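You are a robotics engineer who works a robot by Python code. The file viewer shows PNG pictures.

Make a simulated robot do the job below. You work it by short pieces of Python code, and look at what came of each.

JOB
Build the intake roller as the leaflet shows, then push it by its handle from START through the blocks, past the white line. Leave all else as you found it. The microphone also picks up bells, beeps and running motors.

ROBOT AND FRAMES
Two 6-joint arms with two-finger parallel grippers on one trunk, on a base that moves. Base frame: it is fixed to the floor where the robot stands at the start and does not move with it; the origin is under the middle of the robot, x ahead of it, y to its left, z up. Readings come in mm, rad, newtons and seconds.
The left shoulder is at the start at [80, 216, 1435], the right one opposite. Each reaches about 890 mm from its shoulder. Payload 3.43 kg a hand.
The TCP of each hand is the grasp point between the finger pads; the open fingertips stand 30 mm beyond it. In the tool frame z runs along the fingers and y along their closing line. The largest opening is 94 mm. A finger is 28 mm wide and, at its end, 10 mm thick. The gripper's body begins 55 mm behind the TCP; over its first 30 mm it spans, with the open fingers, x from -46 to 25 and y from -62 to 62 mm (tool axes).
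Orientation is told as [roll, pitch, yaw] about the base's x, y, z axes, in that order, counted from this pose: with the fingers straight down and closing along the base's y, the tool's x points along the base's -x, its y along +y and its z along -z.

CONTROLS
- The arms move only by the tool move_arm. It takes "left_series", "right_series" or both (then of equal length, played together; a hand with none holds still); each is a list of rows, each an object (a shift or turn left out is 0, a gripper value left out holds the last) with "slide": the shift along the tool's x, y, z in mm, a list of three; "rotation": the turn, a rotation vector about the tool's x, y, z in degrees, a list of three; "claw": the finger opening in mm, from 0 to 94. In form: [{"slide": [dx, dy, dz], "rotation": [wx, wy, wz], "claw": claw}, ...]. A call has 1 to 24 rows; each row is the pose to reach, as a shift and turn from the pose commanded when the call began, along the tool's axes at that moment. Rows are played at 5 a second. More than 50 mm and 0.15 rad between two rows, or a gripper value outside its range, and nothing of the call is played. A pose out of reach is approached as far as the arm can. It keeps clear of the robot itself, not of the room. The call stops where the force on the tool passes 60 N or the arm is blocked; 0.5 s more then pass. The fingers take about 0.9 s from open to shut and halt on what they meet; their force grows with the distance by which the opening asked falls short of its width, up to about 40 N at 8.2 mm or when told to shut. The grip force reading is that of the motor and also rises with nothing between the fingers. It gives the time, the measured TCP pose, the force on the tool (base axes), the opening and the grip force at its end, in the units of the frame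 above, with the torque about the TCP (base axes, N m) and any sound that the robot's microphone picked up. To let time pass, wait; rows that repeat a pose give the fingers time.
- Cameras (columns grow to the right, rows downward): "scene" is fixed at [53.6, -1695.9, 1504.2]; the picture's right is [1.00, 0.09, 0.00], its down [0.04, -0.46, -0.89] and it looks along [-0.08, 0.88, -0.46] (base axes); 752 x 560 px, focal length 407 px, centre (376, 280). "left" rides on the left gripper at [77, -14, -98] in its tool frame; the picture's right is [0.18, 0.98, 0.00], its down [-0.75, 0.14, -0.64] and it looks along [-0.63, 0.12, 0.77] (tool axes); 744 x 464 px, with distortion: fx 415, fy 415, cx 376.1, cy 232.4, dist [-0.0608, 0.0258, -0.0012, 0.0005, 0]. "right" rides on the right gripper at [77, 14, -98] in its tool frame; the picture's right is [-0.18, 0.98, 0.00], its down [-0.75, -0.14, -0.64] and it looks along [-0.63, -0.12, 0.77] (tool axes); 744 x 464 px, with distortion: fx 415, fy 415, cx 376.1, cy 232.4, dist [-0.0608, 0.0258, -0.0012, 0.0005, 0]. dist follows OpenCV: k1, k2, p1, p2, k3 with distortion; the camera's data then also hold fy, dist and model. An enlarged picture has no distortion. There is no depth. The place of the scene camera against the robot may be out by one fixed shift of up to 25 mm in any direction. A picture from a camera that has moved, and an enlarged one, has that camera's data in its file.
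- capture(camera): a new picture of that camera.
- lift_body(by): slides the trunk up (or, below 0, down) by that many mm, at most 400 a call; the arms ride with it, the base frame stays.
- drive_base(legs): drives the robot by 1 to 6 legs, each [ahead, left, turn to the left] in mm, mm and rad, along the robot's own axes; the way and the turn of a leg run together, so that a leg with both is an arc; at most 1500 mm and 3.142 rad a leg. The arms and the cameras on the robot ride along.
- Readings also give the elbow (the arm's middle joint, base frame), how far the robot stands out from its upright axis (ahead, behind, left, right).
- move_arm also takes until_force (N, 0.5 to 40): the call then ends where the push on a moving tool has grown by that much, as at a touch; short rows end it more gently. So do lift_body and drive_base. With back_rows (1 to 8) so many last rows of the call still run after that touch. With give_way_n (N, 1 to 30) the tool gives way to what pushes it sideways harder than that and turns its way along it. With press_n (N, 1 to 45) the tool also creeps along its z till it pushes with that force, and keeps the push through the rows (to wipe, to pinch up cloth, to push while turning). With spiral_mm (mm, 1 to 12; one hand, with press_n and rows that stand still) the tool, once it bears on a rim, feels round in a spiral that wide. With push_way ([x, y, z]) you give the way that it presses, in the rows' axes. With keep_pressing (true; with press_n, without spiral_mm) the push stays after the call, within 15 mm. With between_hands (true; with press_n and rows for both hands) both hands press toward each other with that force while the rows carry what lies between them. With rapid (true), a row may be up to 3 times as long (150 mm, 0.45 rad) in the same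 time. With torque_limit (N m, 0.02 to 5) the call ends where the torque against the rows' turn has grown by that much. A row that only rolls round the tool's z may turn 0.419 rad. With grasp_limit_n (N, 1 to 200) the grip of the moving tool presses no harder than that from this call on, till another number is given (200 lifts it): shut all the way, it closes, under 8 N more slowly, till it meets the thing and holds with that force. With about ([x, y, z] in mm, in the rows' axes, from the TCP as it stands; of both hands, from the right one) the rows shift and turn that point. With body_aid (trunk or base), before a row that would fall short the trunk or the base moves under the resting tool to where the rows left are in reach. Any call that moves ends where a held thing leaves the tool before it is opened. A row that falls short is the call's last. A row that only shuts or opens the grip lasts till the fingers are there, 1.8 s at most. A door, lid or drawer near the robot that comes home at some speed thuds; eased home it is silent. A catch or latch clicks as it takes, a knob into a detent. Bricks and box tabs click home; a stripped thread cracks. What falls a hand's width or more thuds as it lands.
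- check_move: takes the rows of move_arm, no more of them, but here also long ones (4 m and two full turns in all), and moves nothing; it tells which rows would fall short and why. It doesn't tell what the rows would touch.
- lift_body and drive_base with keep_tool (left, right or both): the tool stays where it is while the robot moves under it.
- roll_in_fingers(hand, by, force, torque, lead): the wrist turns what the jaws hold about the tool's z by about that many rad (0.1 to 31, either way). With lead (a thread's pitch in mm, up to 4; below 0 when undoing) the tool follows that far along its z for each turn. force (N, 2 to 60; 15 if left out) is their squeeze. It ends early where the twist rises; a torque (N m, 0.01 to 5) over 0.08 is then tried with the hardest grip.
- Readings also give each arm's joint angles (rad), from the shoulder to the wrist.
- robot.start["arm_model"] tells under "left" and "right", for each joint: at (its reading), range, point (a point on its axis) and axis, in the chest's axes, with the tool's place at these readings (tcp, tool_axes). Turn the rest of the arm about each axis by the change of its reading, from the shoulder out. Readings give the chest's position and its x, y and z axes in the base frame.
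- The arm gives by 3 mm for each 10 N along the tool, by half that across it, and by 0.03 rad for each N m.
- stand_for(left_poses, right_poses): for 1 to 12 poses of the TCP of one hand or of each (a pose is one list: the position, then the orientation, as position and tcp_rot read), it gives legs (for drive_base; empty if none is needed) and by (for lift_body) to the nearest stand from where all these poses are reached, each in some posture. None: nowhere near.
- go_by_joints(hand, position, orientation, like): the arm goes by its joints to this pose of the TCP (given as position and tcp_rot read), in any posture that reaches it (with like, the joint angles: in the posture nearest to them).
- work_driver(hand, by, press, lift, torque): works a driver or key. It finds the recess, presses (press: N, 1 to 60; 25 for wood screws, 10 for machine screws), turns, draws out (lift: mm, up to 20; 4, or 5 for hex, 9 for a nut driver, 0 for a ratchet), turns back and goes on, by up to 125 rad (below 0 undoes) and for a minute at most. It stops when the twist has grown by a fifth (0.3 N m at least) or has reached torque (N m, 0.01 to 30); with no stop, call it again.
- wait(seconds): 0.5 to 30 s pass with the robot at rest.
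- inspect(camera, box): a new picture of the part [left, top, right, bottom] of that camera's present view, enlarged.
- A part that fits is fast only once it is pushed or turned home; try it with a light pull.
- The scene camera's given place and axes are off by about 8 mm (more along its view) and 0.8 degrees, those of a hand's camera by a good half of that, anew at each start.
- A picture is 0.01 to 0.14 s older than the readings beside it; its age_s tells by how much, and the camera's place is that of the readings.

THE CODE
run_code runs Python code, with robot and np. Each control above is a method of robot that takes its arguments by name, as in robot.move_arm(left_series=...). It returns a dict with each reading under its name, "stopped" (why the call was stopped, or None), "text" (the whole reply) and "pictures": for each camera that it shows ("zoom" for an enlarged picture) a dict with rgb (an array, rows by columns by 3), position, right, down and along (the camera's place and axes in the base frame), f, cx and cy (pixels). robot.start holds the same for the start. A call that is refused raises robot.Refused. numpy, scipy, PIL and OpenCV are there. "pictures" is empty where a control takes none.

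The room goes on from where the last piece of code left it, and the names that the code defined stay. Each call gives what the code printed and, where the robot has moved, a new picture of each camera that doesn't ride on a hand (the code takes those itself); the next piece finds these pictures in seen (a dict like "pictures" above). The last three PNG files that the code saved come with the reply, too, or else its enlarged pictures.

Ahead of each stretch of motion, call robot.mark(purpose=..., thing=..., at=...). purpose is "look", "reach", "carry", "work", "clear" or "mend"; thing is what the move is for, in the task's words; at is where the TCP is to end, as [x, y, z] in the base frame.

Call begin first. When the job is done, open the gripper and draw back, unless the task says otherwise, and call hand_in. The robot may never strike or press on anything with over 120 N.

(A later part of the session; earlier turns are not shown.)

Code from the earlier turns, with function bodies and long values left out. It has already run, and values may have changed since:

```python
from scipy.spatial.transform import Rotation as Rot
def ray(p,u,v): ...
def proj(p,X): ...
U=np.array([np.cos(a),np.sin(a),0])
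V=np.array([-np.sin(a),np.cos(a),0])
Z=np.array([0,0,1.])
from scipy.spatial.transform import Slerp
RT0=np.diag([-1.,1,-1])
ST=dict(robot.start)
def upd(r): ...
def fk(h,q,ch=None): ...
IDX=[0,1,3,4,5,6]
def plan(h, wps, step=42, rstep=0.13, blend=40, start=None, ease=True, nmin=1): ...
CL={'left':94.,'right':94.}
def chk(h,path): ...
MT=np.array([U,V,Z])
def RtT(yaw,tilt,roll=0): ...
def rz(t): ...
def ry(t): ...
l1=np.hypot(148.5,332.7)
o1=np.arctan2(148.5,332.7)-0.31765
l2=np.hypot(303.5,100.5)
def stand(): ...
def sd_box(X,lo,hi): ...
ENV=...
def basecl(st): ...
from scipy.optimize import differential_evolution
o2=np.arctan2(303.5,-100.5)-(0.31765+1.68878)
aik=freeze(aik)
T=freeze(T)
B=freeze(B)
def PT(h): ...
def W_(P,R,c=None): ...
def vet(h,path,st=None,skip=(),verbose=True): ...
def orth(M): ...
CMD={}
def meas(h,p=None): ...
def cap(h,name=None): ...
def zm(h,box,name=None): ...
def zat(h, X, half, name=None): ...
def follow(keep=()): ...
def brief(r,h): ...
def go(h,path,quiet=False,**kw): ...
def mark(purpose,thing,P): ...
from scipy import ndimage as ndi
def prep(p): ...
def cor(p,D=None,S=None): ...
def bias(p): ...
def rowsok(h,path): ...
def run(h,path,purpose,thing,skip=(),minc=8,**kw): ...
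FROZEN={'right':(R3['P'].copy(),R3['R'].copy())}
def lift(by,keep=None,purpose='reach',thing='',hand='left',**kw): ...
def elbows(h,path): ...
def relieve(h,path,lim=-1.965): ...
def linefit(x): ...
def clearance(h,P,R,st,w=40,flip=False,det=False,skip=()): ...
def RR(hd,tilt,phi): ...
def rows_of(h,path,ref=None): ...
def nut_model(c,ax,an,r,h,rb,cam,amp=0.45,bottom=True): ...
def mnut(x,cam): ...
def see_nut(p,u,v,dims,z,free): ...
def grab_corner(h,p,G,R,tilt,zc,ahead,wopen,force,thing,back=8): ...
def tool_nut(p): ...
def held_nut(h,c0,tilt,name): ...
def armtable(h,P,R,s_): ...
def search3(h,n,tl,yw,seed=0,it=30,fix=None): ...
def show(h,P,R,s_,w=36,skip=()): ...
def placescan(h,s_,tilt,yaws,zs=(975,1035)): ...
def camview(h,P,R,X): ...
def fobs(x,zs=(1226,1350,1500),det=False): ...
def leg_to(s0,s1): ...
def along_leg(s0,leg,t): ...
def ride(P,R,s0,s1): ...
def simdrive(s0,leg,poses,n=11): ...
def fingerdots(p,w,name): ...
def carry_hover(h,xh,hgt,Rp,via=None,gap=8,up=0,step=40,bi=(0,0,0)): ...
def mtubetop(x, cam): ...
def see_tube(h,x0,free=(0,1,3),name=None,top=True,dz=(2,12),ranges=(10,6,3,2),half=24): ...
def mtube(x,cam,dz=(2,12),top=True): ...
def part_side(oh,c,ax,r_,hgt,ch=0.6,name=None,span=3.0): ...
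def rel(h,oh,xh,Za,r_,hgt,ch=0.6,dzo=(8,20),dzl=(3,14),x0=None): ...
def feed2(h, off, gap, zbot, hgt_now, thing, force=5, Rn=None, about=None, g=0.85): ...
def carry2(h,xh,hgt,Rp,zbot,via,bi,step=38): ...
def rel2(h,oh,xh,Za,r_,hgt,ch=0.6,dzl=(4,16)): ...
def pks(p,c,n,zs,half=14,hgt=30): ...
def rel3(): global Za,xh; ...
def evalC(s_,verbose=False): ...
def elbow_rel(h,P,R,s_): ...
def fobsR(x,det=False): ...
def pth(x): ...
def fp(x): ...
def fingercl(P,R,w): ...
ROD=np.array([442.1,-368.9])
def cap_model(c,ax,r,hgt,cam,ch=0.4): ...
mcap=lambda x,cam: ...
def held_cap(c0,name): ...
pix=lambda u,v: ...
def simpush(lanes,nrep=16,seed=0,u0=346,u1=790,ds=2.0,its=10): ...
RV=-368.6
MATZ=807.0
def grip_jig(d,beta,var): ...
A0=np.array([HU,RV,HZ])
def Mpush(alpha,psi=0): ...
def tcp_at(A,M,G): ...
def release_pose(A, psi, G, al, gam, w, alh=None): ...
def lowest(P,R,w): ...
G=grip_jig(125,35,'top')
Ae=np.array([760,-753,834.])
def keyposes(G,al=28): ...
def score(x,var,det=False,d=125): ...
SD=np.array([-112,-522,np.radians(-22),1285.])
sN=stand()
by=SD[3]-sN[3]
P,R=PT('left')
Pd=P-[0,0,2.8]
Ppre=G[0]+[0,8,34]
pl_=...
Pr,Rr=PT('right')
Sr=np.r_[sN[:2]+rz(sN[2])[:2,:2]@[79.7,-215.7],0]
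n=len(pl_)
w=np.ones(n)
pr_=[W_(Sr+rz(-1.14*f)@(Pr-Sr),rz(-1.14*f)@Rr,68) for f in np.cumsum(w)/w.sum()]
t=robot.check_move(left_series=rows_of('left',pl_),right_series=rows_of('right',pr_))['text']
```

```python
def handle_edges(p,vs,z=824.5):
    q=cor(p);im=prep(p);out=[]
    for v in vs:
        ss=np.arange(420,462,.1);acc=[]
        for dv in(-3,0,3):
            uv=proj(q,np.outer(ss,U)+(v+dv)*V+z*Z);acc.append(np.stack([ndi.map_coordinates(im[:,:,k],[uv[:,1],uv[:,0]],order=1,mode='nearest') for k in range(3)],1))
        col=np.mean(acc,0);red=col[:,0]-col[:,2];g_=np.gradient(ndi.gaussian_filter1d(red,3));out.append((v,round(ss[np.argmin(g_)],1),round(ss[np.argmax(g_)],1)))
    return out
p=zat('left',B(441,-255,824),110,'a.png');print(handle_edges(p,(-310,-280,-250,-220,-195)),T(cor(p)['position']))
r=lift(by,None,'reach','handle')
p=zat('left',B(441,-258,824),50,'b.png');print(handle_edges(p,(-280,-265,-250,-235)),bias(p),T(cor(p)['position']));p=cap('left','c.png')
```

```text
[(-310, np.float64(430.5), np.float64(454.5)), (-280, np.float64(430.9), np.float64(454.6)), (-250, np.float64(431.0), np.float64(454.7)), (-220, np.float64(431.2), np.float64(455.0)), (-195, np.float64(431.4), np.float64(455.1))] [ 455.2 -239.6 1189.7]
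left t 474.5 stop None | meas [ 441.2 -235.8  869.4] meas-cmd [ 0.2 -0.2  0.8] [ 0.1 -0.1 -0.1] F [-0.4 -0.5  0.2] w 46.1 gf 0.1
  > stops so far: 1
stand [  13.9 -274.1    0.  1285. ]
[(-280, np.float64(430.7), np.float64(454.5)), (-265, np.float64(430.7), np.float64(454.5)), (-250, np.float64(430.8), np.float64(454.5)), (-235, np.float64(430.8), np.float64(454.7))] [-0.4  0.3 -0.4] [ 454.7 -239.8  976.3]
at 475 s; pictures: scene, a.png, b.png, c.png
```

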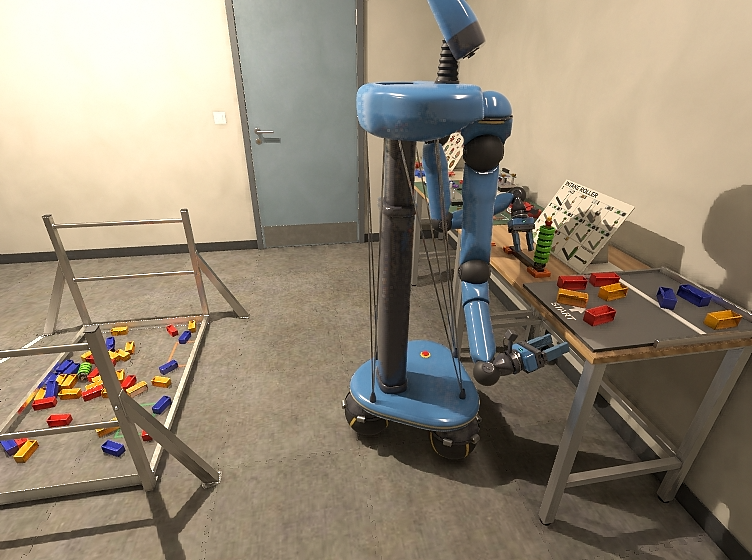

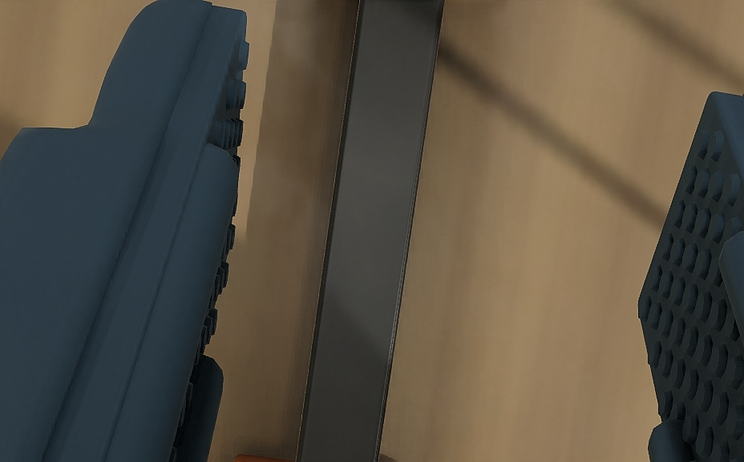

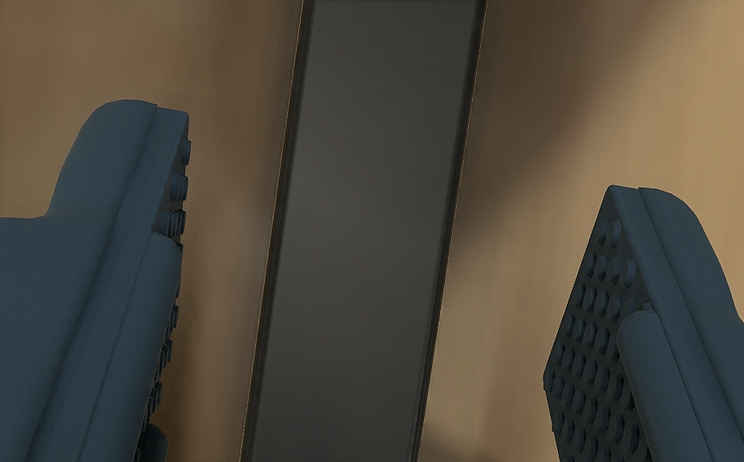

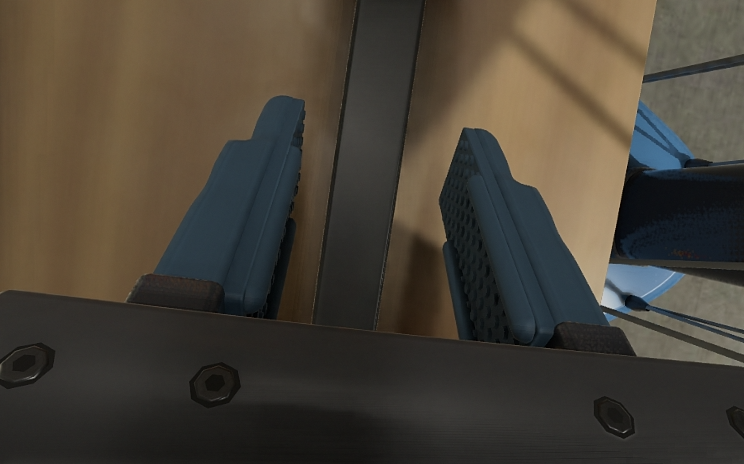

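```python
HU=442.6;A0=np.array([442.4,RV,812.3]);G=grip_jig(125,35,'top');Pg=G[0]+[-0.3,0,-0.2];print(Pg)
path=plan('left',[W_(Pg+[0,1,14],G[1],46),W_(Pg,G[1],46)],step=16,blend=8)
run('left',path+[W_(Pg,G[1],0),W_(Pg,G[1],0)],'reach','handle',grasp_limit_n=200,minc=5,skip=('jig',))
Gm=(T(meas('left')[0]),MT@meas('left')[1]);print(Gm[0],ST['left_ft_torque'])
p=cap('left','a.png');ps=zat('scene',B(442,-270,850),110,'b.png')
```

```text
[ 442.3 -243.6  834.4]
left 6 rows; joint margin 0.17 (0, '[-0.19  0.05  1.98  0.63 -1.84  1.98]') reach viol 0 {'table': (31, 5)}
left t 476.5 stop None | meas [ 442.  -243.7  832.5] meas-cmd [-0.3 -0.1 -1.9] [ 0.1  0.1 -0.2] F [ 0.6 -0.4  0.9] w 28.6 gf 40.1
  > stops so far: 1
[ 442.  -243.7  832.5] [-0.02, 0.03, -0.01]
at 477 s; pictures: scene, a.png, b.png
```

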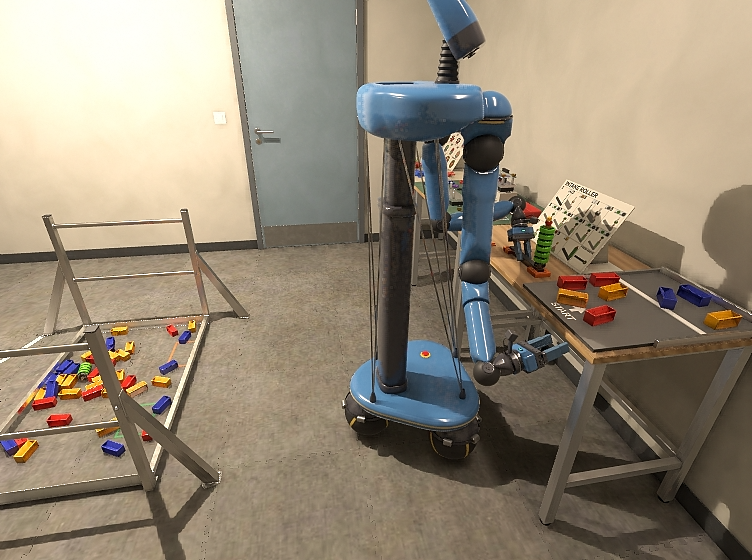

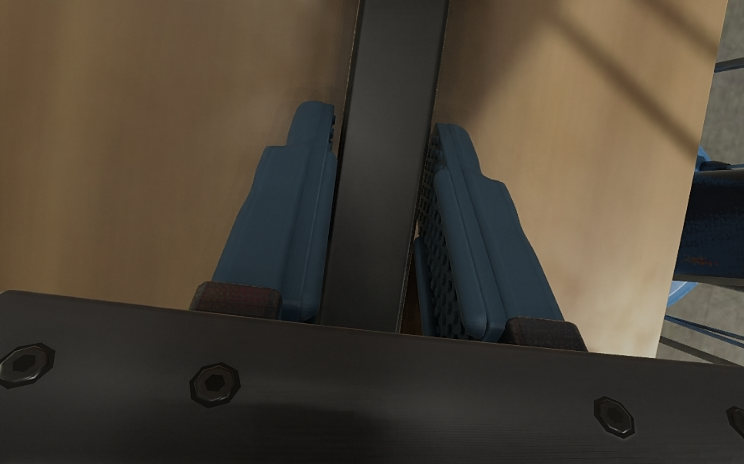

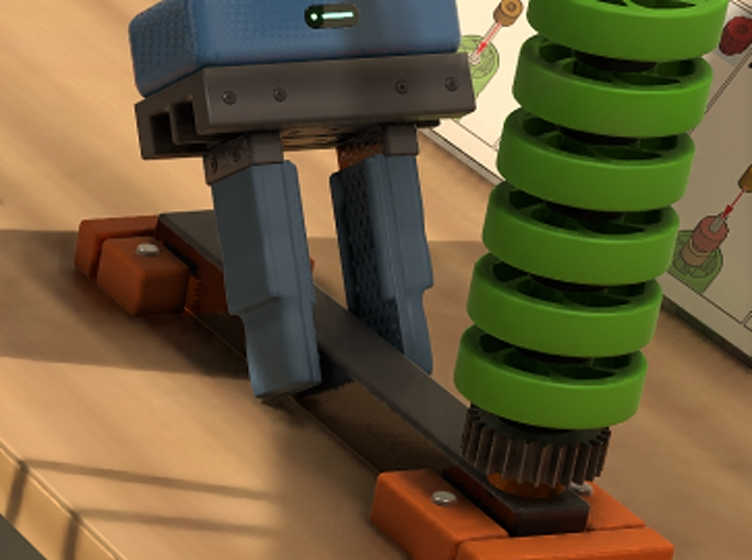

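```python
r=robot.capture(camera='left');print({k:v for k,v in r.items() if k not in('pictures','text')}.keys());print(r.get('left_gripper_width'),r.get('left_gripper_force'),r.get('time'))
p=zat('left',B(442,-258,815),36,'a.png');print(handle_edges(p,(-275,-265,-255)))
ps=zat('scene',B(442,-255,815),50,'b.png')
```

```text
dict_keys(['stopped', 'taken'])
None None None
[(-275, np.float64(430.7), np.float64(454.7)), (-265, np.float64(457.4), np.float64(428.2)), (-255, np.float64(455.0), np.float64(430.3))]
at 477 s; pictures: a.png, b.png
```

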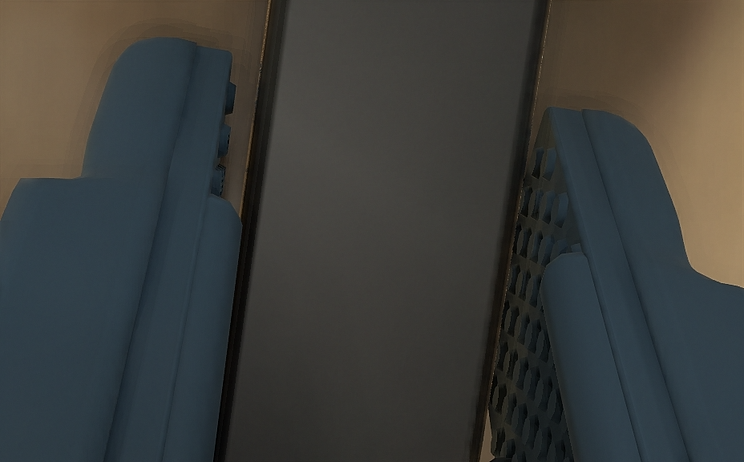

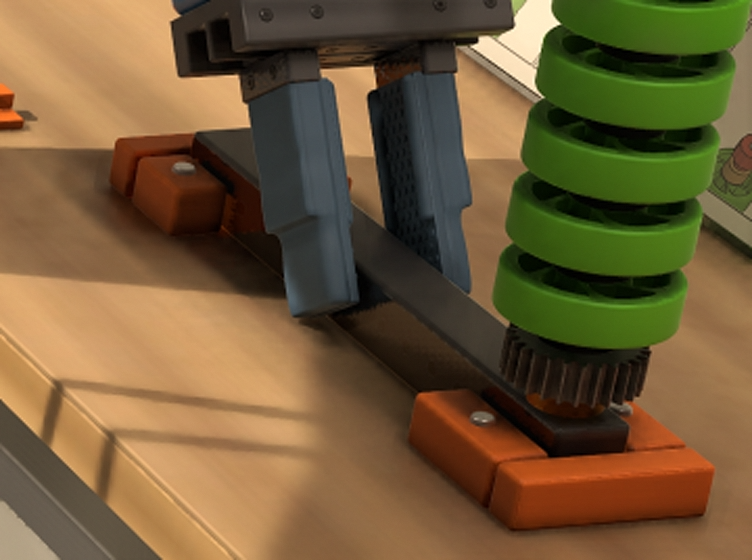

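```python
r=upd(robot.wait(seconds=0.5));brief(r,'left');print(r['left_ft_torque'])
p=zat('left',B(442,-258,815),36,'a.png');p=cap('right','b.png')
```

```text
left t 477.0 stop None | meas [ 442.  -243.7  832.5] meas-cmd [-0.3 -0.1 -1.9] [ 0.1  0.1 -0.1] F [-0.5  0.3  0.5] w 28.6 gf 40.1
  > stops so far: 1
[0.0, 0.03, -0.05]
at 477 s; pictures: scene, a.png, b.png
```

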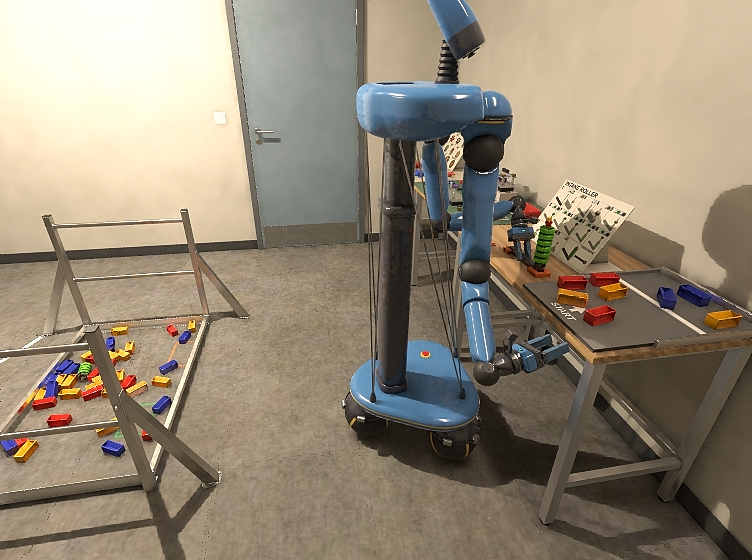

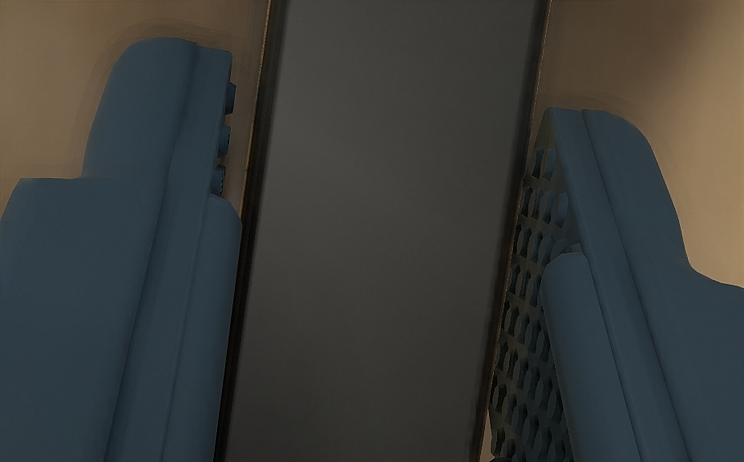

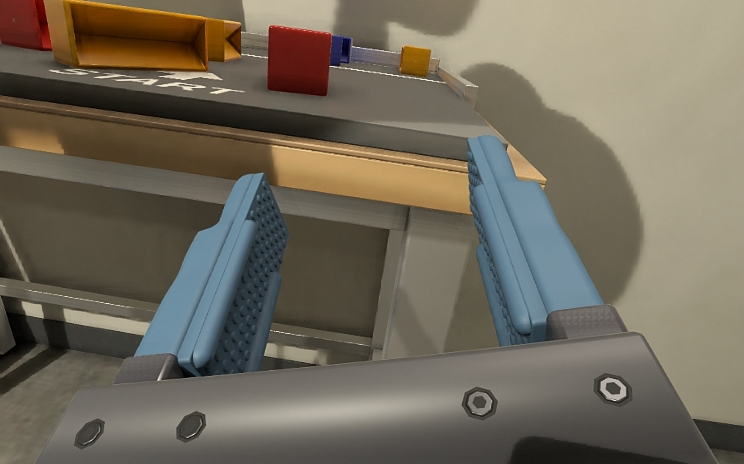

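```python
q=cor(p_:=zat('left',B(442,-258,815),36))
def intool(q,p,u,v,axis,val):
    o,d=ray(q,u,v);o=p['R'].T@(o-p['P']);d=p['R'].T@d;return np.round(o+d*(val-o[axis])/d[axis],1)
print('near rib start',intool(q,p_,222,198,0,13.7),intool(q,p_,241,222,0,13.7),'tip',intool(q,p_,231,51,0,13.7),'right finger rib',intool(q,p_,548,265,0,13.7),intool(q,p_,541,290,0,13.7))
p2=zm('left',[380,180,500,340],'a.png');pr2=zm('right',[170,160,320,380],'b.png')
```

```text
near rib start [ 13.7 -14.4   3.2] [ 13.7 -12.7   0.1] tip [ 13.7 -15.6  30.5] right finger rib [13.7 11.7  0.7] [13.7 10.6 -3.1]
at 477 s; pictures: a.png, b.png
```

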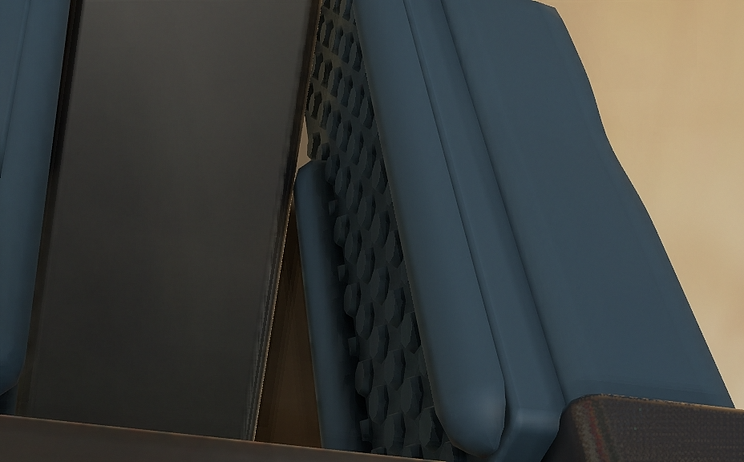

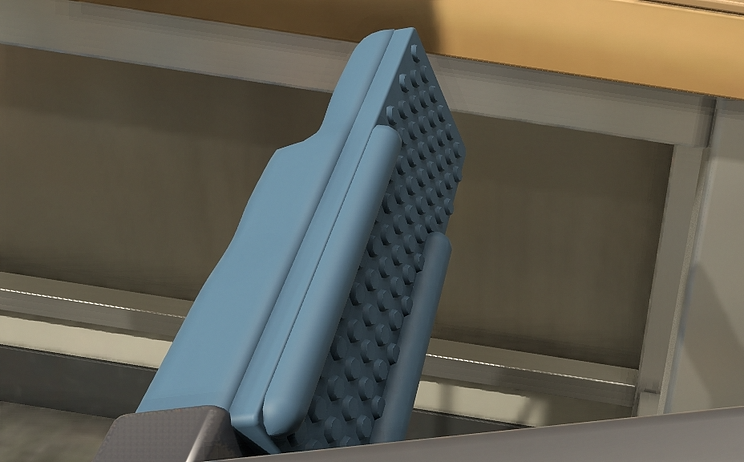

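```python
def grip_jig(d,beta,var='top'):
    b=np.radians(beta);return np.array([HU,RV+d,827.3+3.2*np.cos(b)+14*np.sin(b)]),RtT(90,-beta)
for beta in(22,26):
    G=grip_jig(125,beta);print(beta,G[0]);show('left',G[0],G[1],stand(),36);show('left',G[0]+[0,0,35],G[1],stand(),36)
    so=differential_evolution(lambda x:score([x[0],x[1],x[2],1285,beta],'top'),[(-150,160),(-750,-300),(-60,10)],seed=0,maxiter=30,popsize=10,polish=False);x=so.x;score([x[0],x[1],x[2],1285,beta],'top',True)
```

```text
22 [ 442.6 -243.6  835.5]
[-0.31, 0.07, 1.93, 0.38, -1.86, 2.01] mar 0.15 viol 0 {'table': 35, 'jig': 20}
[-0.31, 0.11, 2.0, 0.4, -1.96, 2.05] mar 0.04 viol 0 {}
top [  34. -356.  -36. 1285.   22.] worst 0.16 base 121
     [-1.13, -0.05, 1.76, -1.07, -0.65, -0.03]
     [-0.73, -0.06, 1.77, -0.49, -0.36, -0.62]
     [-0.36, 0.07, 1.62, 0.58, -0.36, -1.7]
     [-0.1, 0.34, 1.26, 1.14, -0.51, -2.29]
     [-1.13, -0.03, 1.96, -0.86, -0.77, -0.31]
     [-0.12, 0.31, 1.23, 1.31, -0.43, -2.57]
     [-0.12, 0.33, 1.27, 1.01, -0.52, -2.4]
     [-0.14, 0.37, 1.3, 0.73, -0.64, -2.26]
     [-0.18, 0.41, 1.3, 0.42, -0.78, -2.17]
26 [ 442.6 -243.6  836.3]
[-0.28, 0.06, 1.93, 0.45, -1.83, 1.99] mar 0.17 viol 0 {'table': 35, 'jig': 20}
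[-0.28, 0.09, 2.0, 0.47, -1.93, 2.04] mar 0.08 viol 0 {}
top [   1. -375.  -33. 1285.   26.] worst 0.2 base 154
     [-1.1, -0.08, 1.81, -0.99, -0.66, -0.12]
     [-0.7, -0.06, 1.78, -0.39, -0.4, -0.73]
     [-0.35, 0.11, 1.6, 0.53, -0.4, -1.66]
     [-0.1, 0.4, 1.19, 1.08, -0.5, -2.25]
     [-1.1, -0.05, 2.0, -0.79, -0.8, -0.38]
     [-0.13, 0.37, 1.16, 1.27, -0.42, -2.55]
     [-0.13, 0.39, 1.2, 0.99, -0.5, -2.39]
     [-0.14, 0.42, 1.23, 0.71, -0.6, -2.27]
     [-0.19, 0.46, 1.22, 0.39, -0.73, -2.18]
at 477 s; pictures: none, as the robot has not moved
```

```python
G=grip_jig(125,24);P,R=PT('left');Pn=np.array([442.3,-245.0,838.2])
Rm=Rot.from_matrix(np.array([R,G[1]])).mean().as_matrix()
mark('mend','handle',B(*Pn))
r=go('left',[W_(P,R,37),W_((P+Pn)/2+[0,0,1],Rm,37),W_(Pn,G[1],37),W_(Pn,G[1],0),W_(Pn,G[1],0)])
p0_=zat('left',B(442,-258,815),36,'a.png');ps=zat('scene',B(442,-255,815),50,'b.png')
```

```text
left t 479.4 stop None | meas [ 441.5 -245.   836.9] meas-cmd [-0.8 -0.  -1.3] [-0.2  0.  -0. ] F [-1.1 -0.7  0.7] w 24.6 gf 40.1
  > stops so far: 1
at 479 s; pictures: scene, a.png, b.png
```

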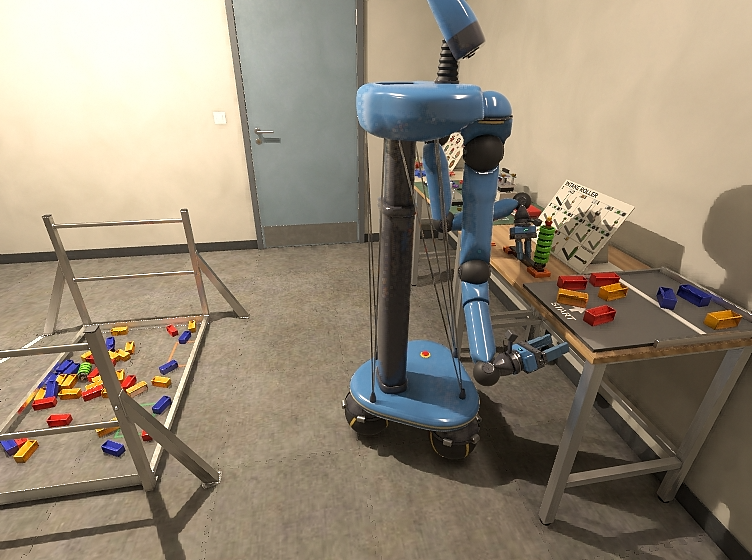

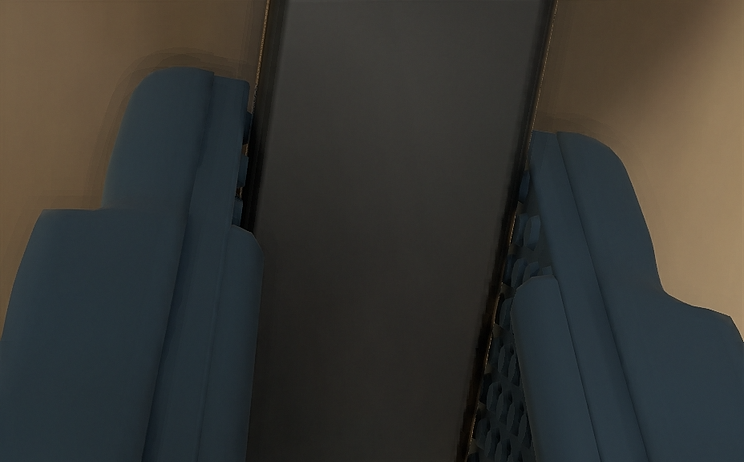

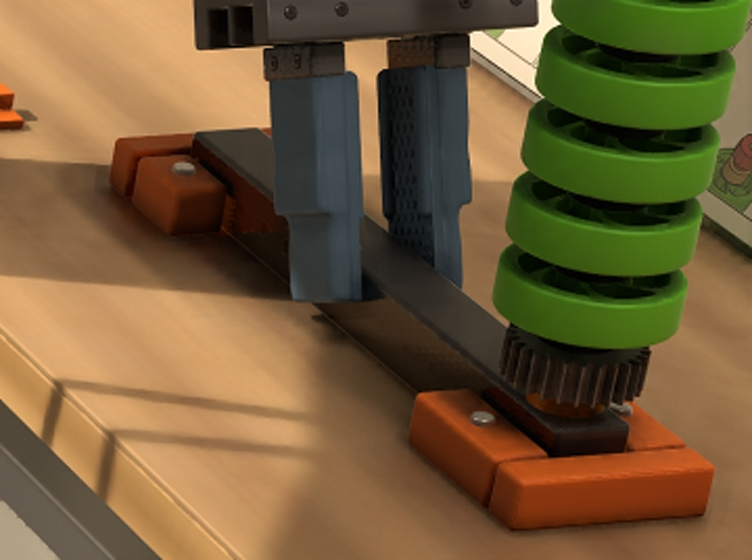

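```python
Pm,Rm=meas('left');Gm=(T(Pm)+[0.3,0,0],G[1].copy());print(Gm[0])
def roller_pts():
    pts=[];rad=[]
    for z in np.linspace(860,984,7):
        for t in np.linspace(0,2*np.pi,12,endpoint=False): pts.append((A0[0]+27*np.cos(t),A0[1]+27*np.sin(t),z));rad.append(0)
    for z,r_ in((1005,13),(1020,8),(840,17)): pts.append((A0[0],A0[1],z));rad.append(r_)
    for v in np.linspace(-390,-148,9):
        for du in(-12,12):
            for dz in(-12,12): pts.append((A0[0]+du,v,A0[2]+dz));rad.append(0)
    return (np.array(pts)-Gm[0])@Gm[1],np.array(rad)
RP,RRAD=roller_pts()
ENV['jig']=lambda X:np.min([sd_box(X,(405,-402,800),(479,-335,820)),sd_box(X,(405,-180,800),(479,-133,820)),sd_box(X,(366,-72,800),(405,55,811))],0)
ENV.pop('rod',None);ENV.pop('stack',None)
def rollercl(P,R,s_):
    X=P+RP@R.T;ds={k:round((f(X)-RRAD).min()) for k,f in ENV.items()}
    q,mar,viol,S_,E,Wr,fd,ud=aik('left',P,R,s_);arm=Wr-np.outer(np.linspace(0,320,12),fd);ds['arm']=round((np.linalg.norm(X[:,None]-arm[None],axis=2).min(1)-RRAD).min()-42)
    b=(X-[s_[0],s_[1],0])@rz(s_[2]);ds['bodyx']=round(b[:,0].min());return {k:v for k,v in ds.items() if v<60 or k=='bodyx'}
_gj=grip_jig
grip_jig=lambda d,beta,var='top':Gm
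so=differential_evolution(lambda x:score([x[0],x[1],x[2],1285,24],'top')-np.hypot(x[0]-15,x[1]+271)/6000,[(-150,160),(-750,-300),(-60,10)],seed=0,maxiter=30,popsize=10,polish=False);x=so.x;score([x[0],x[1],x[2],1285,24],'top',True)
score([-50,-450,-28,1285,24],'top',True)
```

```text
[ 441.8 -245.   836.9]
top [  20. -365.  -35. 1285.   24.] worst 0.18 base 135
     [-1.11, -0.07, 1.79, -1.04, -0.66, -0.07]
     [-0.71, -0.07, 1.79, -0.45, -0.38, -0.66]
     [-0.34, 0.08, 1.62, 0.55, -0.38, -1.67]
     [-0.09, 0.36, 1.25, 1.1, -0.5, -2.26]
     [-1.11, -0.04, 1.99, -0.83, -0.79, -0.34]
     [-0.11, 0.33, 1.21, 1.27, -0.43, -2.54]
     [-0.11, 0.35, 1.26, 0.99, -0.51, -2.38]
     [-0.13, 0.38, 1.29, 0.71, -0.63, -2.25]
     [-0.17, 0.43, 1.28, 0.4, -0.76, -2.17]
top [ -50 -450  -28 1285   24] worst 0.18 base 207
     [-0.94, -0.25, 1.96, -0.69, -0.43, -0.42]
     [-0.51, -0.13, 1.85, 0.45, -0.38, -1.57]
     [-0.2, 0.12, 1.57, 0.98, -0.56, -2.12]
     [-0.02, 0.49, 1.04, 1.31, -0.67, -2.51]
     [-0.94, -0.22, 2.16, -0.47, -0.62, -0.67]
     [-0.03, 0.45, 1.02, 1.45, -0.62, -2.76]
     [-0.03, 0.47, 1.07, 1.22, -0.67, -2.66]
     [-0.05, 0.49, 1.11, 0.95, -0.74, -2.55]
     [-0.1, 0.52, 1.13, 0.63, -0.81, -2.45]
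at 479 s; pictures: none, as the robot has not moved
```

```python
SD=np.array([15,-372,np.radians(-35),stand()[3]]);sN=stand();AL=28;PSI=2
Astart=np.array([346,-767,834.])
PcD,RcD=tcp_at(Astart+[0,0,68],Mpush(AL,PSI),Gm);PcC,RcC=ride(PcD,RcD,SD,sN);print(PcD,PcC)
P,R=PT('left');sl=Slerp([0,1],Rot.from_matrix(np.array([R,RcC])))
path=plan('left',[W_(P+[0,0,34],R),W_((P+PcC)/2+[0,0,28],sl(.3).as_matrix()),W_(PcC,RcC)],blend=12,step=30,rstep=.125)
for i,(a_,b_,c_) in enumerate(path): print(i,np.round(T(a_)),rollercl(T(a_),MT@b_,sN),end=' ');show('left',T(a_),MT@b_,sN,26)
print(rowsok('left',path));chk('left',path[:24])
leg=leg_to(sN,SD);print(leg)
for t_ in np.linspace(0,1,7):
    s_=along_leg(sN,leg,t_);P2,R2=ride(PcC,RcC,sN,s_);P3,R3=ride(*PT('right'),sN,s_);print(np.round(P2),rollercl(P2,R2,s_),round(basecl(s_)),np.round(P3),round(clearance('right',P3,R3,s_,70,det=True)[3]['table']),end=' ');show('left',P2,R2,s_,26)
ks=keyposes(Gm);order=[4,0,1,2,3,5,6,7,8]
full=[W_(*ride(*ks[i],SD,sN),25) for i in order]
print(robot.check_move(left_series=rows_of('left',path[1::3]+[path[-1]]+full))['text'])
```

```text
[ 236.4 -746.2  960.5] [ 411.7 -449.3  960.5]
0 [ 442. -245.  854.] {'rail': 51, 'table': 18, 'jig': -3, 'bodyx': 401} [-0.3, 0.09, 1.97, 0.42, -1.9, 2.03] mar 0.11 viol 0 {}
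1 [ 442. -250.  875.] {'rail': 49, 'table': 36, 'jig': 16, 'bodyx': 404} [-0.3, 0.11, 2.0, 0.46, -1.94, 2.1] mar 0.06 viol 0 {}
2 [ 439. -265.  883.] {'rail': 47, 'blocks': 52, 'table': 38, 'jig': 17, 'bodyx': 401} [-0.31, 0.11, 2.0, 0.53, -1.92, 2.23] mar 0.08 viol 0 {}
3 [ 437. -279.  891.] {'rail': 54, 'blocks': 45, 'table': 40, 'jig': 21, 'bodyx': 389} [-0.31, 0.11, 2.01, 0.59, -1.89, 2.36] mar 0.12 viol 0 {}
4 [ 435. -293.  898.] {'blocks': 47, 'table': 43, 'jig': 36, 'bodyx': 377} [-0.32, 0.11, 2.01, 0.64, -1.85, 2.48] mar 0.16 viol 0 {}
5 [ 433. -308.  906.] {'blocks': 57, 'table': 47, 'jig': 53, 'bodyx': 365} [-0.34, 0.1, 2.02, 0.69, -1.79, 2.6] mar 0.21 viol 0 {}
6 [ 431. -322.  914.] {'table': 51, 'jig': 55, 'bodyx': 354} [-0.35, 0.09, 2.03, 0.73, -1.73, 2.72] mar 0.27 viol 0 {}
7 [ 429. -336.  922.] {'table': 57, 'jig': 56, 'bodyx': 344} [-0.37, 0.07, 2.04, 0.76, -1.66, 2.84] mar 0.16 viol 0 {}
8 [ 427. -349.  928.] {'jig': 58, 'bodyx': 335} [-0.39, 0.05, 2.05, 0.78, -1.59, 2.94] mar 0.06 viol 0 {}
9 [ 426. -355.  930.] {'bodyx': 328} [-0.4, 0.03, 2.06, 0.8, -1.5, 3.03] mar -0.03 viol 0 {}
10 [ 425. -361.  932.] {'bodyx': 321} [-0.41, -0.0, 2.06, 0.82, -1.42, 3.12] mar -0.12 viol 0 {}
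11 [ 424. -367.  934.] {'bodyx': 316} [-0.43, -0.03, 2.07, 0.83, -1.32, -3.08] mar -0.08 viol 0 {}
12 [ 423. -373.  936.] {'bodyx': 312} [-0.46, -0.06, 2.08, 0.83, -1.23, -2.98] mar 0.02 viol 0 {}
13 [ 422. -379.  938.] {'bodyx': 309} [-0.49, -0.09, 2.08, 0.82, -1.12, -2.88] mar 0.12 viol 0 {}
14 [ 421. -386.  940.] {'bodyx': 307} [-0.52, -0.12, 2.09, 0.79, -1.02, -2.77] mar 0.23 viol 0 {}
15 [ 420. -392.  942.] {'bodyx': 307} [-0.57, -0.14, 2.09, 0.75, -0.91, -2.64] mar 0.36 viol 0 {}
16 [ 419. -398.  944.] {'bodyx': 307} [-0.62, -0.16, 2.09, 0.68, -0.8, -2.49] mar 0.47 viol 0 {}
17 [ 418. -404.  946.] {'bodyx': 307} [-0.67, -0.17, 2.09, 0.58, -0.7, -2.31] mar 0.47 viol 0 {}
18 [ 418. -410.  948.] {'bodyx': 308} [-0.73, -0.18, 2.09, 0.43, -0.61, -2.08] mar 0.48 viol 0 {}
19 [ 417. -416.  950.] {'bodyx': 309} [-0.8, -0.18, 2.08, 0.22, -0.55, -1.8] mar 0.48 viol 0 {}
20 [ 416. -423.  952.] {'bodyx': 311} [-0.86, -0.17, 2.07, -0.03, -0.52, -1.47] mar 0.49 viol 0 {}
21 [ 415. -429.  954.] {'bodyx': 314} [-0.92, -0.16, 2.06, -0.28, -0.53, -1.14] mar 0.5 viol 0 {}
22 [ 414. -435.  956.] {'bodyx': 318} [-0.98, -0.14, 2.05, -0.51, -0.58, -0.84] mar 0.52 viol 0 {}
23 [ 413. -441.  958.] {'bodyx': 322} [-1.04, -0.11, 2.03, -0.68, -0.66, -0.6] mar 0.54 viol 0 {}
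24 [ 412. -447.  960.] {'jig': 58, 'bodyx': 328} [-1.09, -0.08, 2.01, -0.8, -0.75, -0.4] mar 0.56 viol 0 {}
25 [ 412. -449.  960.] {'jig': 55, 'bodyx': 330} [-1.11, -0.06, 2.0, -0.83, -0.78, -0.34] mar 0.57 viol 0 {}
(True, [np.float64(21.675312379783442), 0.119841187555601])
left hand would fall short: row 11, 12, 13, 14, 15, 16, 17, 18, 19, 20, 21, 22, 23, 24 (row 11: joint 6 at its end (1 is at the shoulder); short by 9.0 mm and 0.122 rad; another posture of the arm reaches the last pose; with body_aid the robot looks for a place from which the rows are in reach)
[30.5118596949818, -94.39315902935984, -0.6224361665299226]
[ 412. -449.  960.] {'jig': 55, 'bodyx': 330} 170 [ 237. -794.  794.] 80 [-1.11, -0.06, 2.0, -0.83, -0.78, -0.34] mar 0.57 viol 0 {}
[ 396. -506.  960.] {'rail': 55, 'blocks': 35, 'jig': 55, 'bodyx': 330} 159 [ 186. -831.  794.] 127 [-1.11, -0.06, 2.0, -0.83, -0.78, -0.34] mar 0.57 viol 0 {}
[ 374. -560.  960.] {'blocks': 29, 'jig': 55, 'bodyx': 330} 149 [ 132. -861.  794.] 176 [-1.11, -0.06, 2.0, -0.83, -0.78, -0.34] mar 0.57 viol 0 {}
[ 347. -612.  960.] {'blocks': 30, 'bodyx': 330} 141 [  75. -886.  794.] 229 [-1.11, -0.06, 2.0, -0.83, -0.78, -0.34] mar 0.57 viol 0 {}
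[ 315. -660.  960.] {'blocks': 29, 'bodyx': 330} 138 [  16. -905.  794.] 284 [-1.11, -0.06, 2.0, -0.83, -0.78, -0.34] mar 0.57 viol 0 {}
[ 278. -705.  960.] {'blocks': 29, 'bodyx': 330} 137 [ -45. -918.  794.] 333 [-1.11, -0.06, 2.0, -0.83, -0.78, -0.34] mar 0.57 viol 0 {}
[ 236. -746.  960.] {'blocks': 40, 'bodyx': 330} 140 [-107. -925.  794.] 359 [-1.11, -0.06, 2.0, -0.83, -0.78, -0.34] mar 0.57 viol 0 {}
left hand would fall short: row 4, 5, 6, 7, 8, 9, 10, 11, 12, 13, 14, 15, 16, 17, 18, 19 (row 4: joint 6 at its end (1 is at the shoulder); short by 11.0 mm and 0.122 rad; another posture of the arm reaches the last pose; with body_aid the robot looks for a place from which the rows are in reach)
at 479 s; pictures: scene
```

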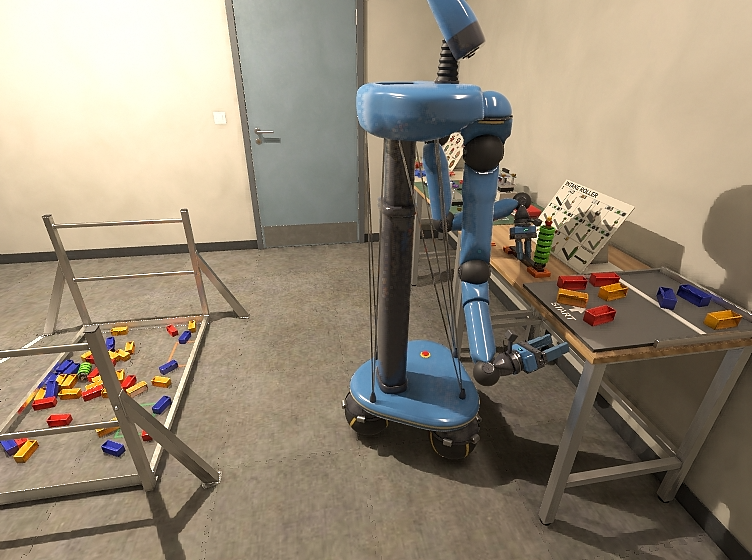

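```python
P1,R1=P+[0,0,34],R
qa_=aik('left',P1,R1,sN)[0];qb_=aik('left',PcC,RcC,sN)[0]
def fkT(q):
    p_,r_,_=fk('left',list(q));return T(p_),MT@orth(r_)
ea=P1-fkT(qa_)[0];eb=PcC-fkT(qb_)[0];print(ea,eb,Rot.from_matrix(fkT(qa_)[1]@R1.T).magnitude(),Rot.from_matrix(fkT(qb_)[1]@RcC.T).magnitude())
for f in np.linspace(0,1,13):
    q=qa_+(qb_-qa_)*f;P2,R2=fkT(q);hd_=P2+R2@(Gm[1].T@(np.array([A0[0],A0[1],920])-Gm[0]))
    print(round(f,2),np.round(P2),'wheels',np.round(hd_),'rod',np.round(R2@Gm[1].T@[0,0,1.],2),rollercl(P2,R2,sN))
```

```text
[-0.1 -0.1 -0.3] [-0.1 -0.3 -0.2] 0.0003931748687800035 0.0004400809528151268
0.0 [ 442. -245.  872.] wheels [ 443. -368.  955.] rod [-0. -0.  1.] {'rail': 53, 'table': 36, 'jig': 16, 'bodyx': 401}
0.08 [ 451. -259.  865.] wheels [ 417. -384.  938.] rod [-0.2 -0.   1. ] {'rail': 45, 'table': 17, 'jig': -3, 'bodyx': 365}
0.17 [ 459. -272.  859.] wheels [ 392. -392.  915.] rod [-0.3 -0.1  0.9] {'rail': 36, 'table': -4, 'jig': -9, 'bodyx': 329}
0.25 [ 466. -285.  857.] wheels [ 370. -394.  889.] rod [-0.5 -0.1  0.9] {'rail': 32, 'table': -25, 'jig': -16, 'bodyx': 299}
0.33 [ 472. -298.  858.] wheels [ 354. -388.  861.] rod [-0.7 -0.   0.8] {'rail': 33, 'table': -41, 'jig': -18, 'bodyx': 272}
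0.42 [ 476. -312.  863.] wheels [ 345. -376.  834.] rod [-0.8  0.   0.6] {'rail': 40, 'table': -40, 'jig': -5, 'bodyx': 252}
0.5 [ 478. -327.  870.] wheels [ 345. -360.  812.] rod [-0.9  0.1  0.5] {'rail': 54, 'table': -44, 'jig': -4, 'bodyx': 244}
0.58 [ 478. -344.  881.] wheels [ 354. -341.  798.] rod [-0.9  0.2  0.4] {'table': -48, 'jig': -1, 'bodyx': 249}
0.67 [ 474. -362.  894.] wheels [ 371. -323.  793.] rod [-0.9  0.3  0.2] {'rail': 54, 'table': -42, 'jig': -9, 'bodyx': 266}
0.75 [ 465. -382.  909.] wheels [ 393. -309.  802.] rod [-0.9  0.5  0.1] {'rail': 48, 'table': -38, 'jig': -8, 'bodyx': 292}
0.83 [ 453. -404.  926.] wheels [ 416. -302.  823.] rod [-0.8  0.6  0.1] {'rail': 44, 'blocks': 52, 'table': -8, 'jig': -15, 'bodyx': 322}
0.92 [ 435. -426.  943.] wheels [ 436. -305.  857.] rod [-0.7  0.7  0. ] {'rail': 48, 'blocks': 50, 'table': 31, 'jig': 10, 'bodyx': 351}
1.0 [ 412. -449.  961.] wheels [ 447. -317.  902.] rod [-0.6  0.8 -0. ] {'jig': 55, 'bodyx': 331}
at 479 s; pictures: none, as the robot has not moved
```

```python
from scipy.optimize import least_squares as LS
from math import comb
ix=[0,1,3,4,5,6];qa6,qb6=qa_[ix],qb_[ix]
def fk6(q):
    Ra=rz(sN[2]+q[0]);S_=np.array([sN[0],sN[1],sN[3]])+rz(sN[2])@np.array([79.7,215.7,0]);e=Ra[:,0];a1=q[1]+o1;a2=q[1]+q[2]+o2
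    E=S_+l1*(e*np.sin(a1)-Z*np.cos(a1));Wr=E+l2*(e*np.sin(a2)-Z*np.cos(a2));R_=Ra@ry(-(q[1]+q[2]))@rz(q[3])@ry(-q[4])@rz(q[5])@RT0.T
    return Wr+205*R_[:,2],R_,E,Wr
print(fk6(qa6)[0]-P1,fk6(qb6)[0]-PcC,Rot.from_matrix(fk6(qb6)[1]@RcC.T).magnitude())
ts=np.linspace(0,1,25);BZ=np.array([[comb(5,k)*t**k*(1-t)**(5-k) for k in range(6)] for t in ts])
lo=np.array([-1.8,-1.1,.4,-2.7,-1.955,-2.9]);hi=np.array([1.8,2.1,2.48,2.7,-.35,2.9])
headT=Gm[1].T@(np.array([A0[0],A0[1],920])-Gm[0])
def qs_of(x): return BZ@np.vstack([qa6,x.reshape(4,6),qb6])
def resid(x):
    Q=qs_of(x);F=[fk6(q) for q in Q];Ps=np.array([f[0] for f in F]);H=np.array([f[0]+f[1]@headT for f in F])
    X=np.concatenate([f[0]+RP@f[1].T for f in F]);d=np.min([ENV[k](X) for k in('table','jig','blocks','leaf','rail')],0).reshape(len(ts),-1)-RRAD
    need=np.minimum(30,15+ts*150)[:,None];bx=(X[:,0]-sN[0]).reshape(len(ts),-1).min(1)
    return np.r_[np.diff(Ps,axis=0).ravel()*.12,np.diff(H,axis=0).ravel()*.08,np.diff(Q,axis=0).ravel()*12,np.maximum(0,need-d).max(1)*2,np.maximum(0,225-bx),np.maximum(0,lo-Q).ravel()*400,np.maximum(0,Q-hi).ravel()*400]
x0=np.array([qa6+(qb6-qa6)*f+np.array([0,.3,.15,0,0,0]) for f in(.2,.4,.6,.8)]).ravel()
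so=LS(resid,x0,diff_step=1e-3,max_nfev=60);Q=qs_of(so.x);print(so.cost)
for q in Q[::2]:
    P2,R2,E,Wr=fk6(q);print(np.round(q,2).tolist(),np.round(P2),'wheels',np.round(P2+R2@headT),'rod z',round((R2@Gm[1].T@[0,0,1.])[2],2),rollercl(P2,R2,sN))
```

```text
[ 0. -0. -0.] [-0. -0.  0.] 4.704138105385636e-16
73.15613121190619
[-0.3, 0.1, 2.0, 0.43, -1.95, 2.05] [ 442. -245.  872.] wheels [ 443. -369.  955.] rod z 1.0 {'rail': 53, 'table': 36, 'jig': 16, 'bodyx': 401}
[-0.36, 0.14, 2.04, 0.33, -1.87, 1.85] [ 469. -262.  895.] wheels [ 430. -385.  968.] rod z 0.97 {'rail': 45, 'blocks': 55, 'table': 48, 'jig': 27, 'bodyx': 374}
[-0.42, 0.16, 2.06, 0.22, -1.79, 1.65] [ 490. -278.  915.] wheels [ 418. -397.  968.] rod z 0.89 {'rail': 46, 'blocks': 44, 'table': 53, 'jig': 33, 'bodyx': 350}
[-0.48, 0.18, 2.08, 0.11, -1.7, 1.44] [ 507. -294.  935.] wheels [ 408. -403.  959.] rod z 0.78 {'rail': 41, 'blocks': 37, 'table': 53, 'jig': 34, 'bodyx': 330}
[-0.55, 0.19, 2.09, -0.0, -1.61, 1.24] [ 518. -311.  953.] wheels [ 401. -404.  944.] rod z 0.64 {'rail': 36, 'blocks': 33, 'table': 50, 'jig': 32, 'bodyx': 309}
[-0.62, 0.18, 2.1, -0.11, -1.51, 1.04] [ 523. -329.  969.] wheels [ 399. -400.  926.] rod z 0.48 {'rail': 36, 'blocks': 30, 'table': 48, 'jig': 31, 'bodyx': 297}
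[-0.69, 0.18, 2.1, -0.21, -1.42, 0.84] [ 523. -348.  982.] wheels [ 402. -391.  908.] rod z 0.33 {'rail': 37, 'blocks': 31, 'table': 46, 'jig': 33, 'bodyx': 293}
[-0.76, 0.16, 2.1, -0.32, -1.32, 0.65] [ 517. -368.  993.] wheels [ 408. -379.  892.] rod z 0.19 {'rail': 35, 'blocks': 36, 'table': 47, 'jig': 35, 'bodyx': 297}
[-0.83, 0.14, 2.09, -0.42, -1.22, 0.45] [ 505. -388.  999.] wheels [ 416. -365.  881.] rod z 0.07 {'rail': 37, 'blocks': 43, 'table': 51, 'jig': 30, 'bodyx': 308}
[-0.91, 0.1, 2.07, -0.52, -1.11, 0.25] [ 488. -407.  999.] wheels [ 426. -350.  877.] rod z -0.01 {'rail': 42, 'blocks': 51, 'table': 50, 'jig': 30, 'bodyx': 323}
[-0.98, 0.06, 2.06, -0.62, -1.01, 0.05] [ 467. -425.  994.] wheels [ 436. -335.  879.] rod z -0.05 {'rail': 50, 'blocks': 59, 'table': 50, 'jig': 32, 'bodyx': 341}
[-1.05, 0.0, 2.03, -0.72, -0.9, -0.14] [ 441. -440.  981.] wheels [ 444. -324.  888.] rod z -0.05 {'rail': 59, 'table': 59, 'jig': 43, 'bodyx': 359}
[-1.11, -0.06, 2.0, -0.83, -0.78, -0.34] [ 412. -449.  960.] wheels [ 447. -317.  902.] rod z -0.0 {'jig': 55, 'bodyx': 330}
at 479 s; pictures: none, as the robot has not moved
```

```python
tt=np.linspace(0,1,401);BZf=np.array([[comb(5,k)*t**k*(1-t)**(5-k) for k in range(6)] for t in tt]);Qf=BZf@np.vstack([qa6,so.x.reshape(4,6),qb6]);Ff=[fk6(q) for q in Qf]
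cum=np.r_[0,np.cumsum([Rot.from_matrix(Ff[i+1][1]@Ff[i][1].T).magnitude() for i in range(400)])];print(cum[-1])
w2=np.r_[.5,.85,np.ones(20),.8,.35]*0.142;first=cum[-1]-w2.sum();print(first,w2.sum())
at_=lambda s:Ff[int(np.argmin(np.abs(cum-s)))][:2]
n1_=max(1,int(np.ceil(first/0.11))) if first>0 else 0
if first<=0: w2*=cum[-1]/w2.sum();first=0
pa1=[W_(P+[0,0,z],R,0) for z in(4,12,23,34)]+[W_(*at_(first*(i+1)/n1_),0) for i in range(n1_)]
pa2=[W_(*at_(first+s),0) for s in np.cumsum(w2)]
print(len(pa1),rowsok('left',pa1+pa2))
t=robot.check_move(left_series=rows_of('left',pa1[3:4]+(pa1[4:]+pa2)[1::3]+[pa2[-1]]+full))['text'];print(t)
```

```text
3.559429769555714
0.36442976955571416 3.195
8 (True, [np.float64(15.895665326752576), 0.1484131149325997])
left hand would fall short: row 9, 10, 11, 12, 13 (row 9: the arm would meet the robot's body; short by 3.0 mm and 0.035 rad; another posture of the arm reaches the last pose; with body_aid the robot looks for a place from which the rows are in reach)
at 479 s; pictures: scene
```

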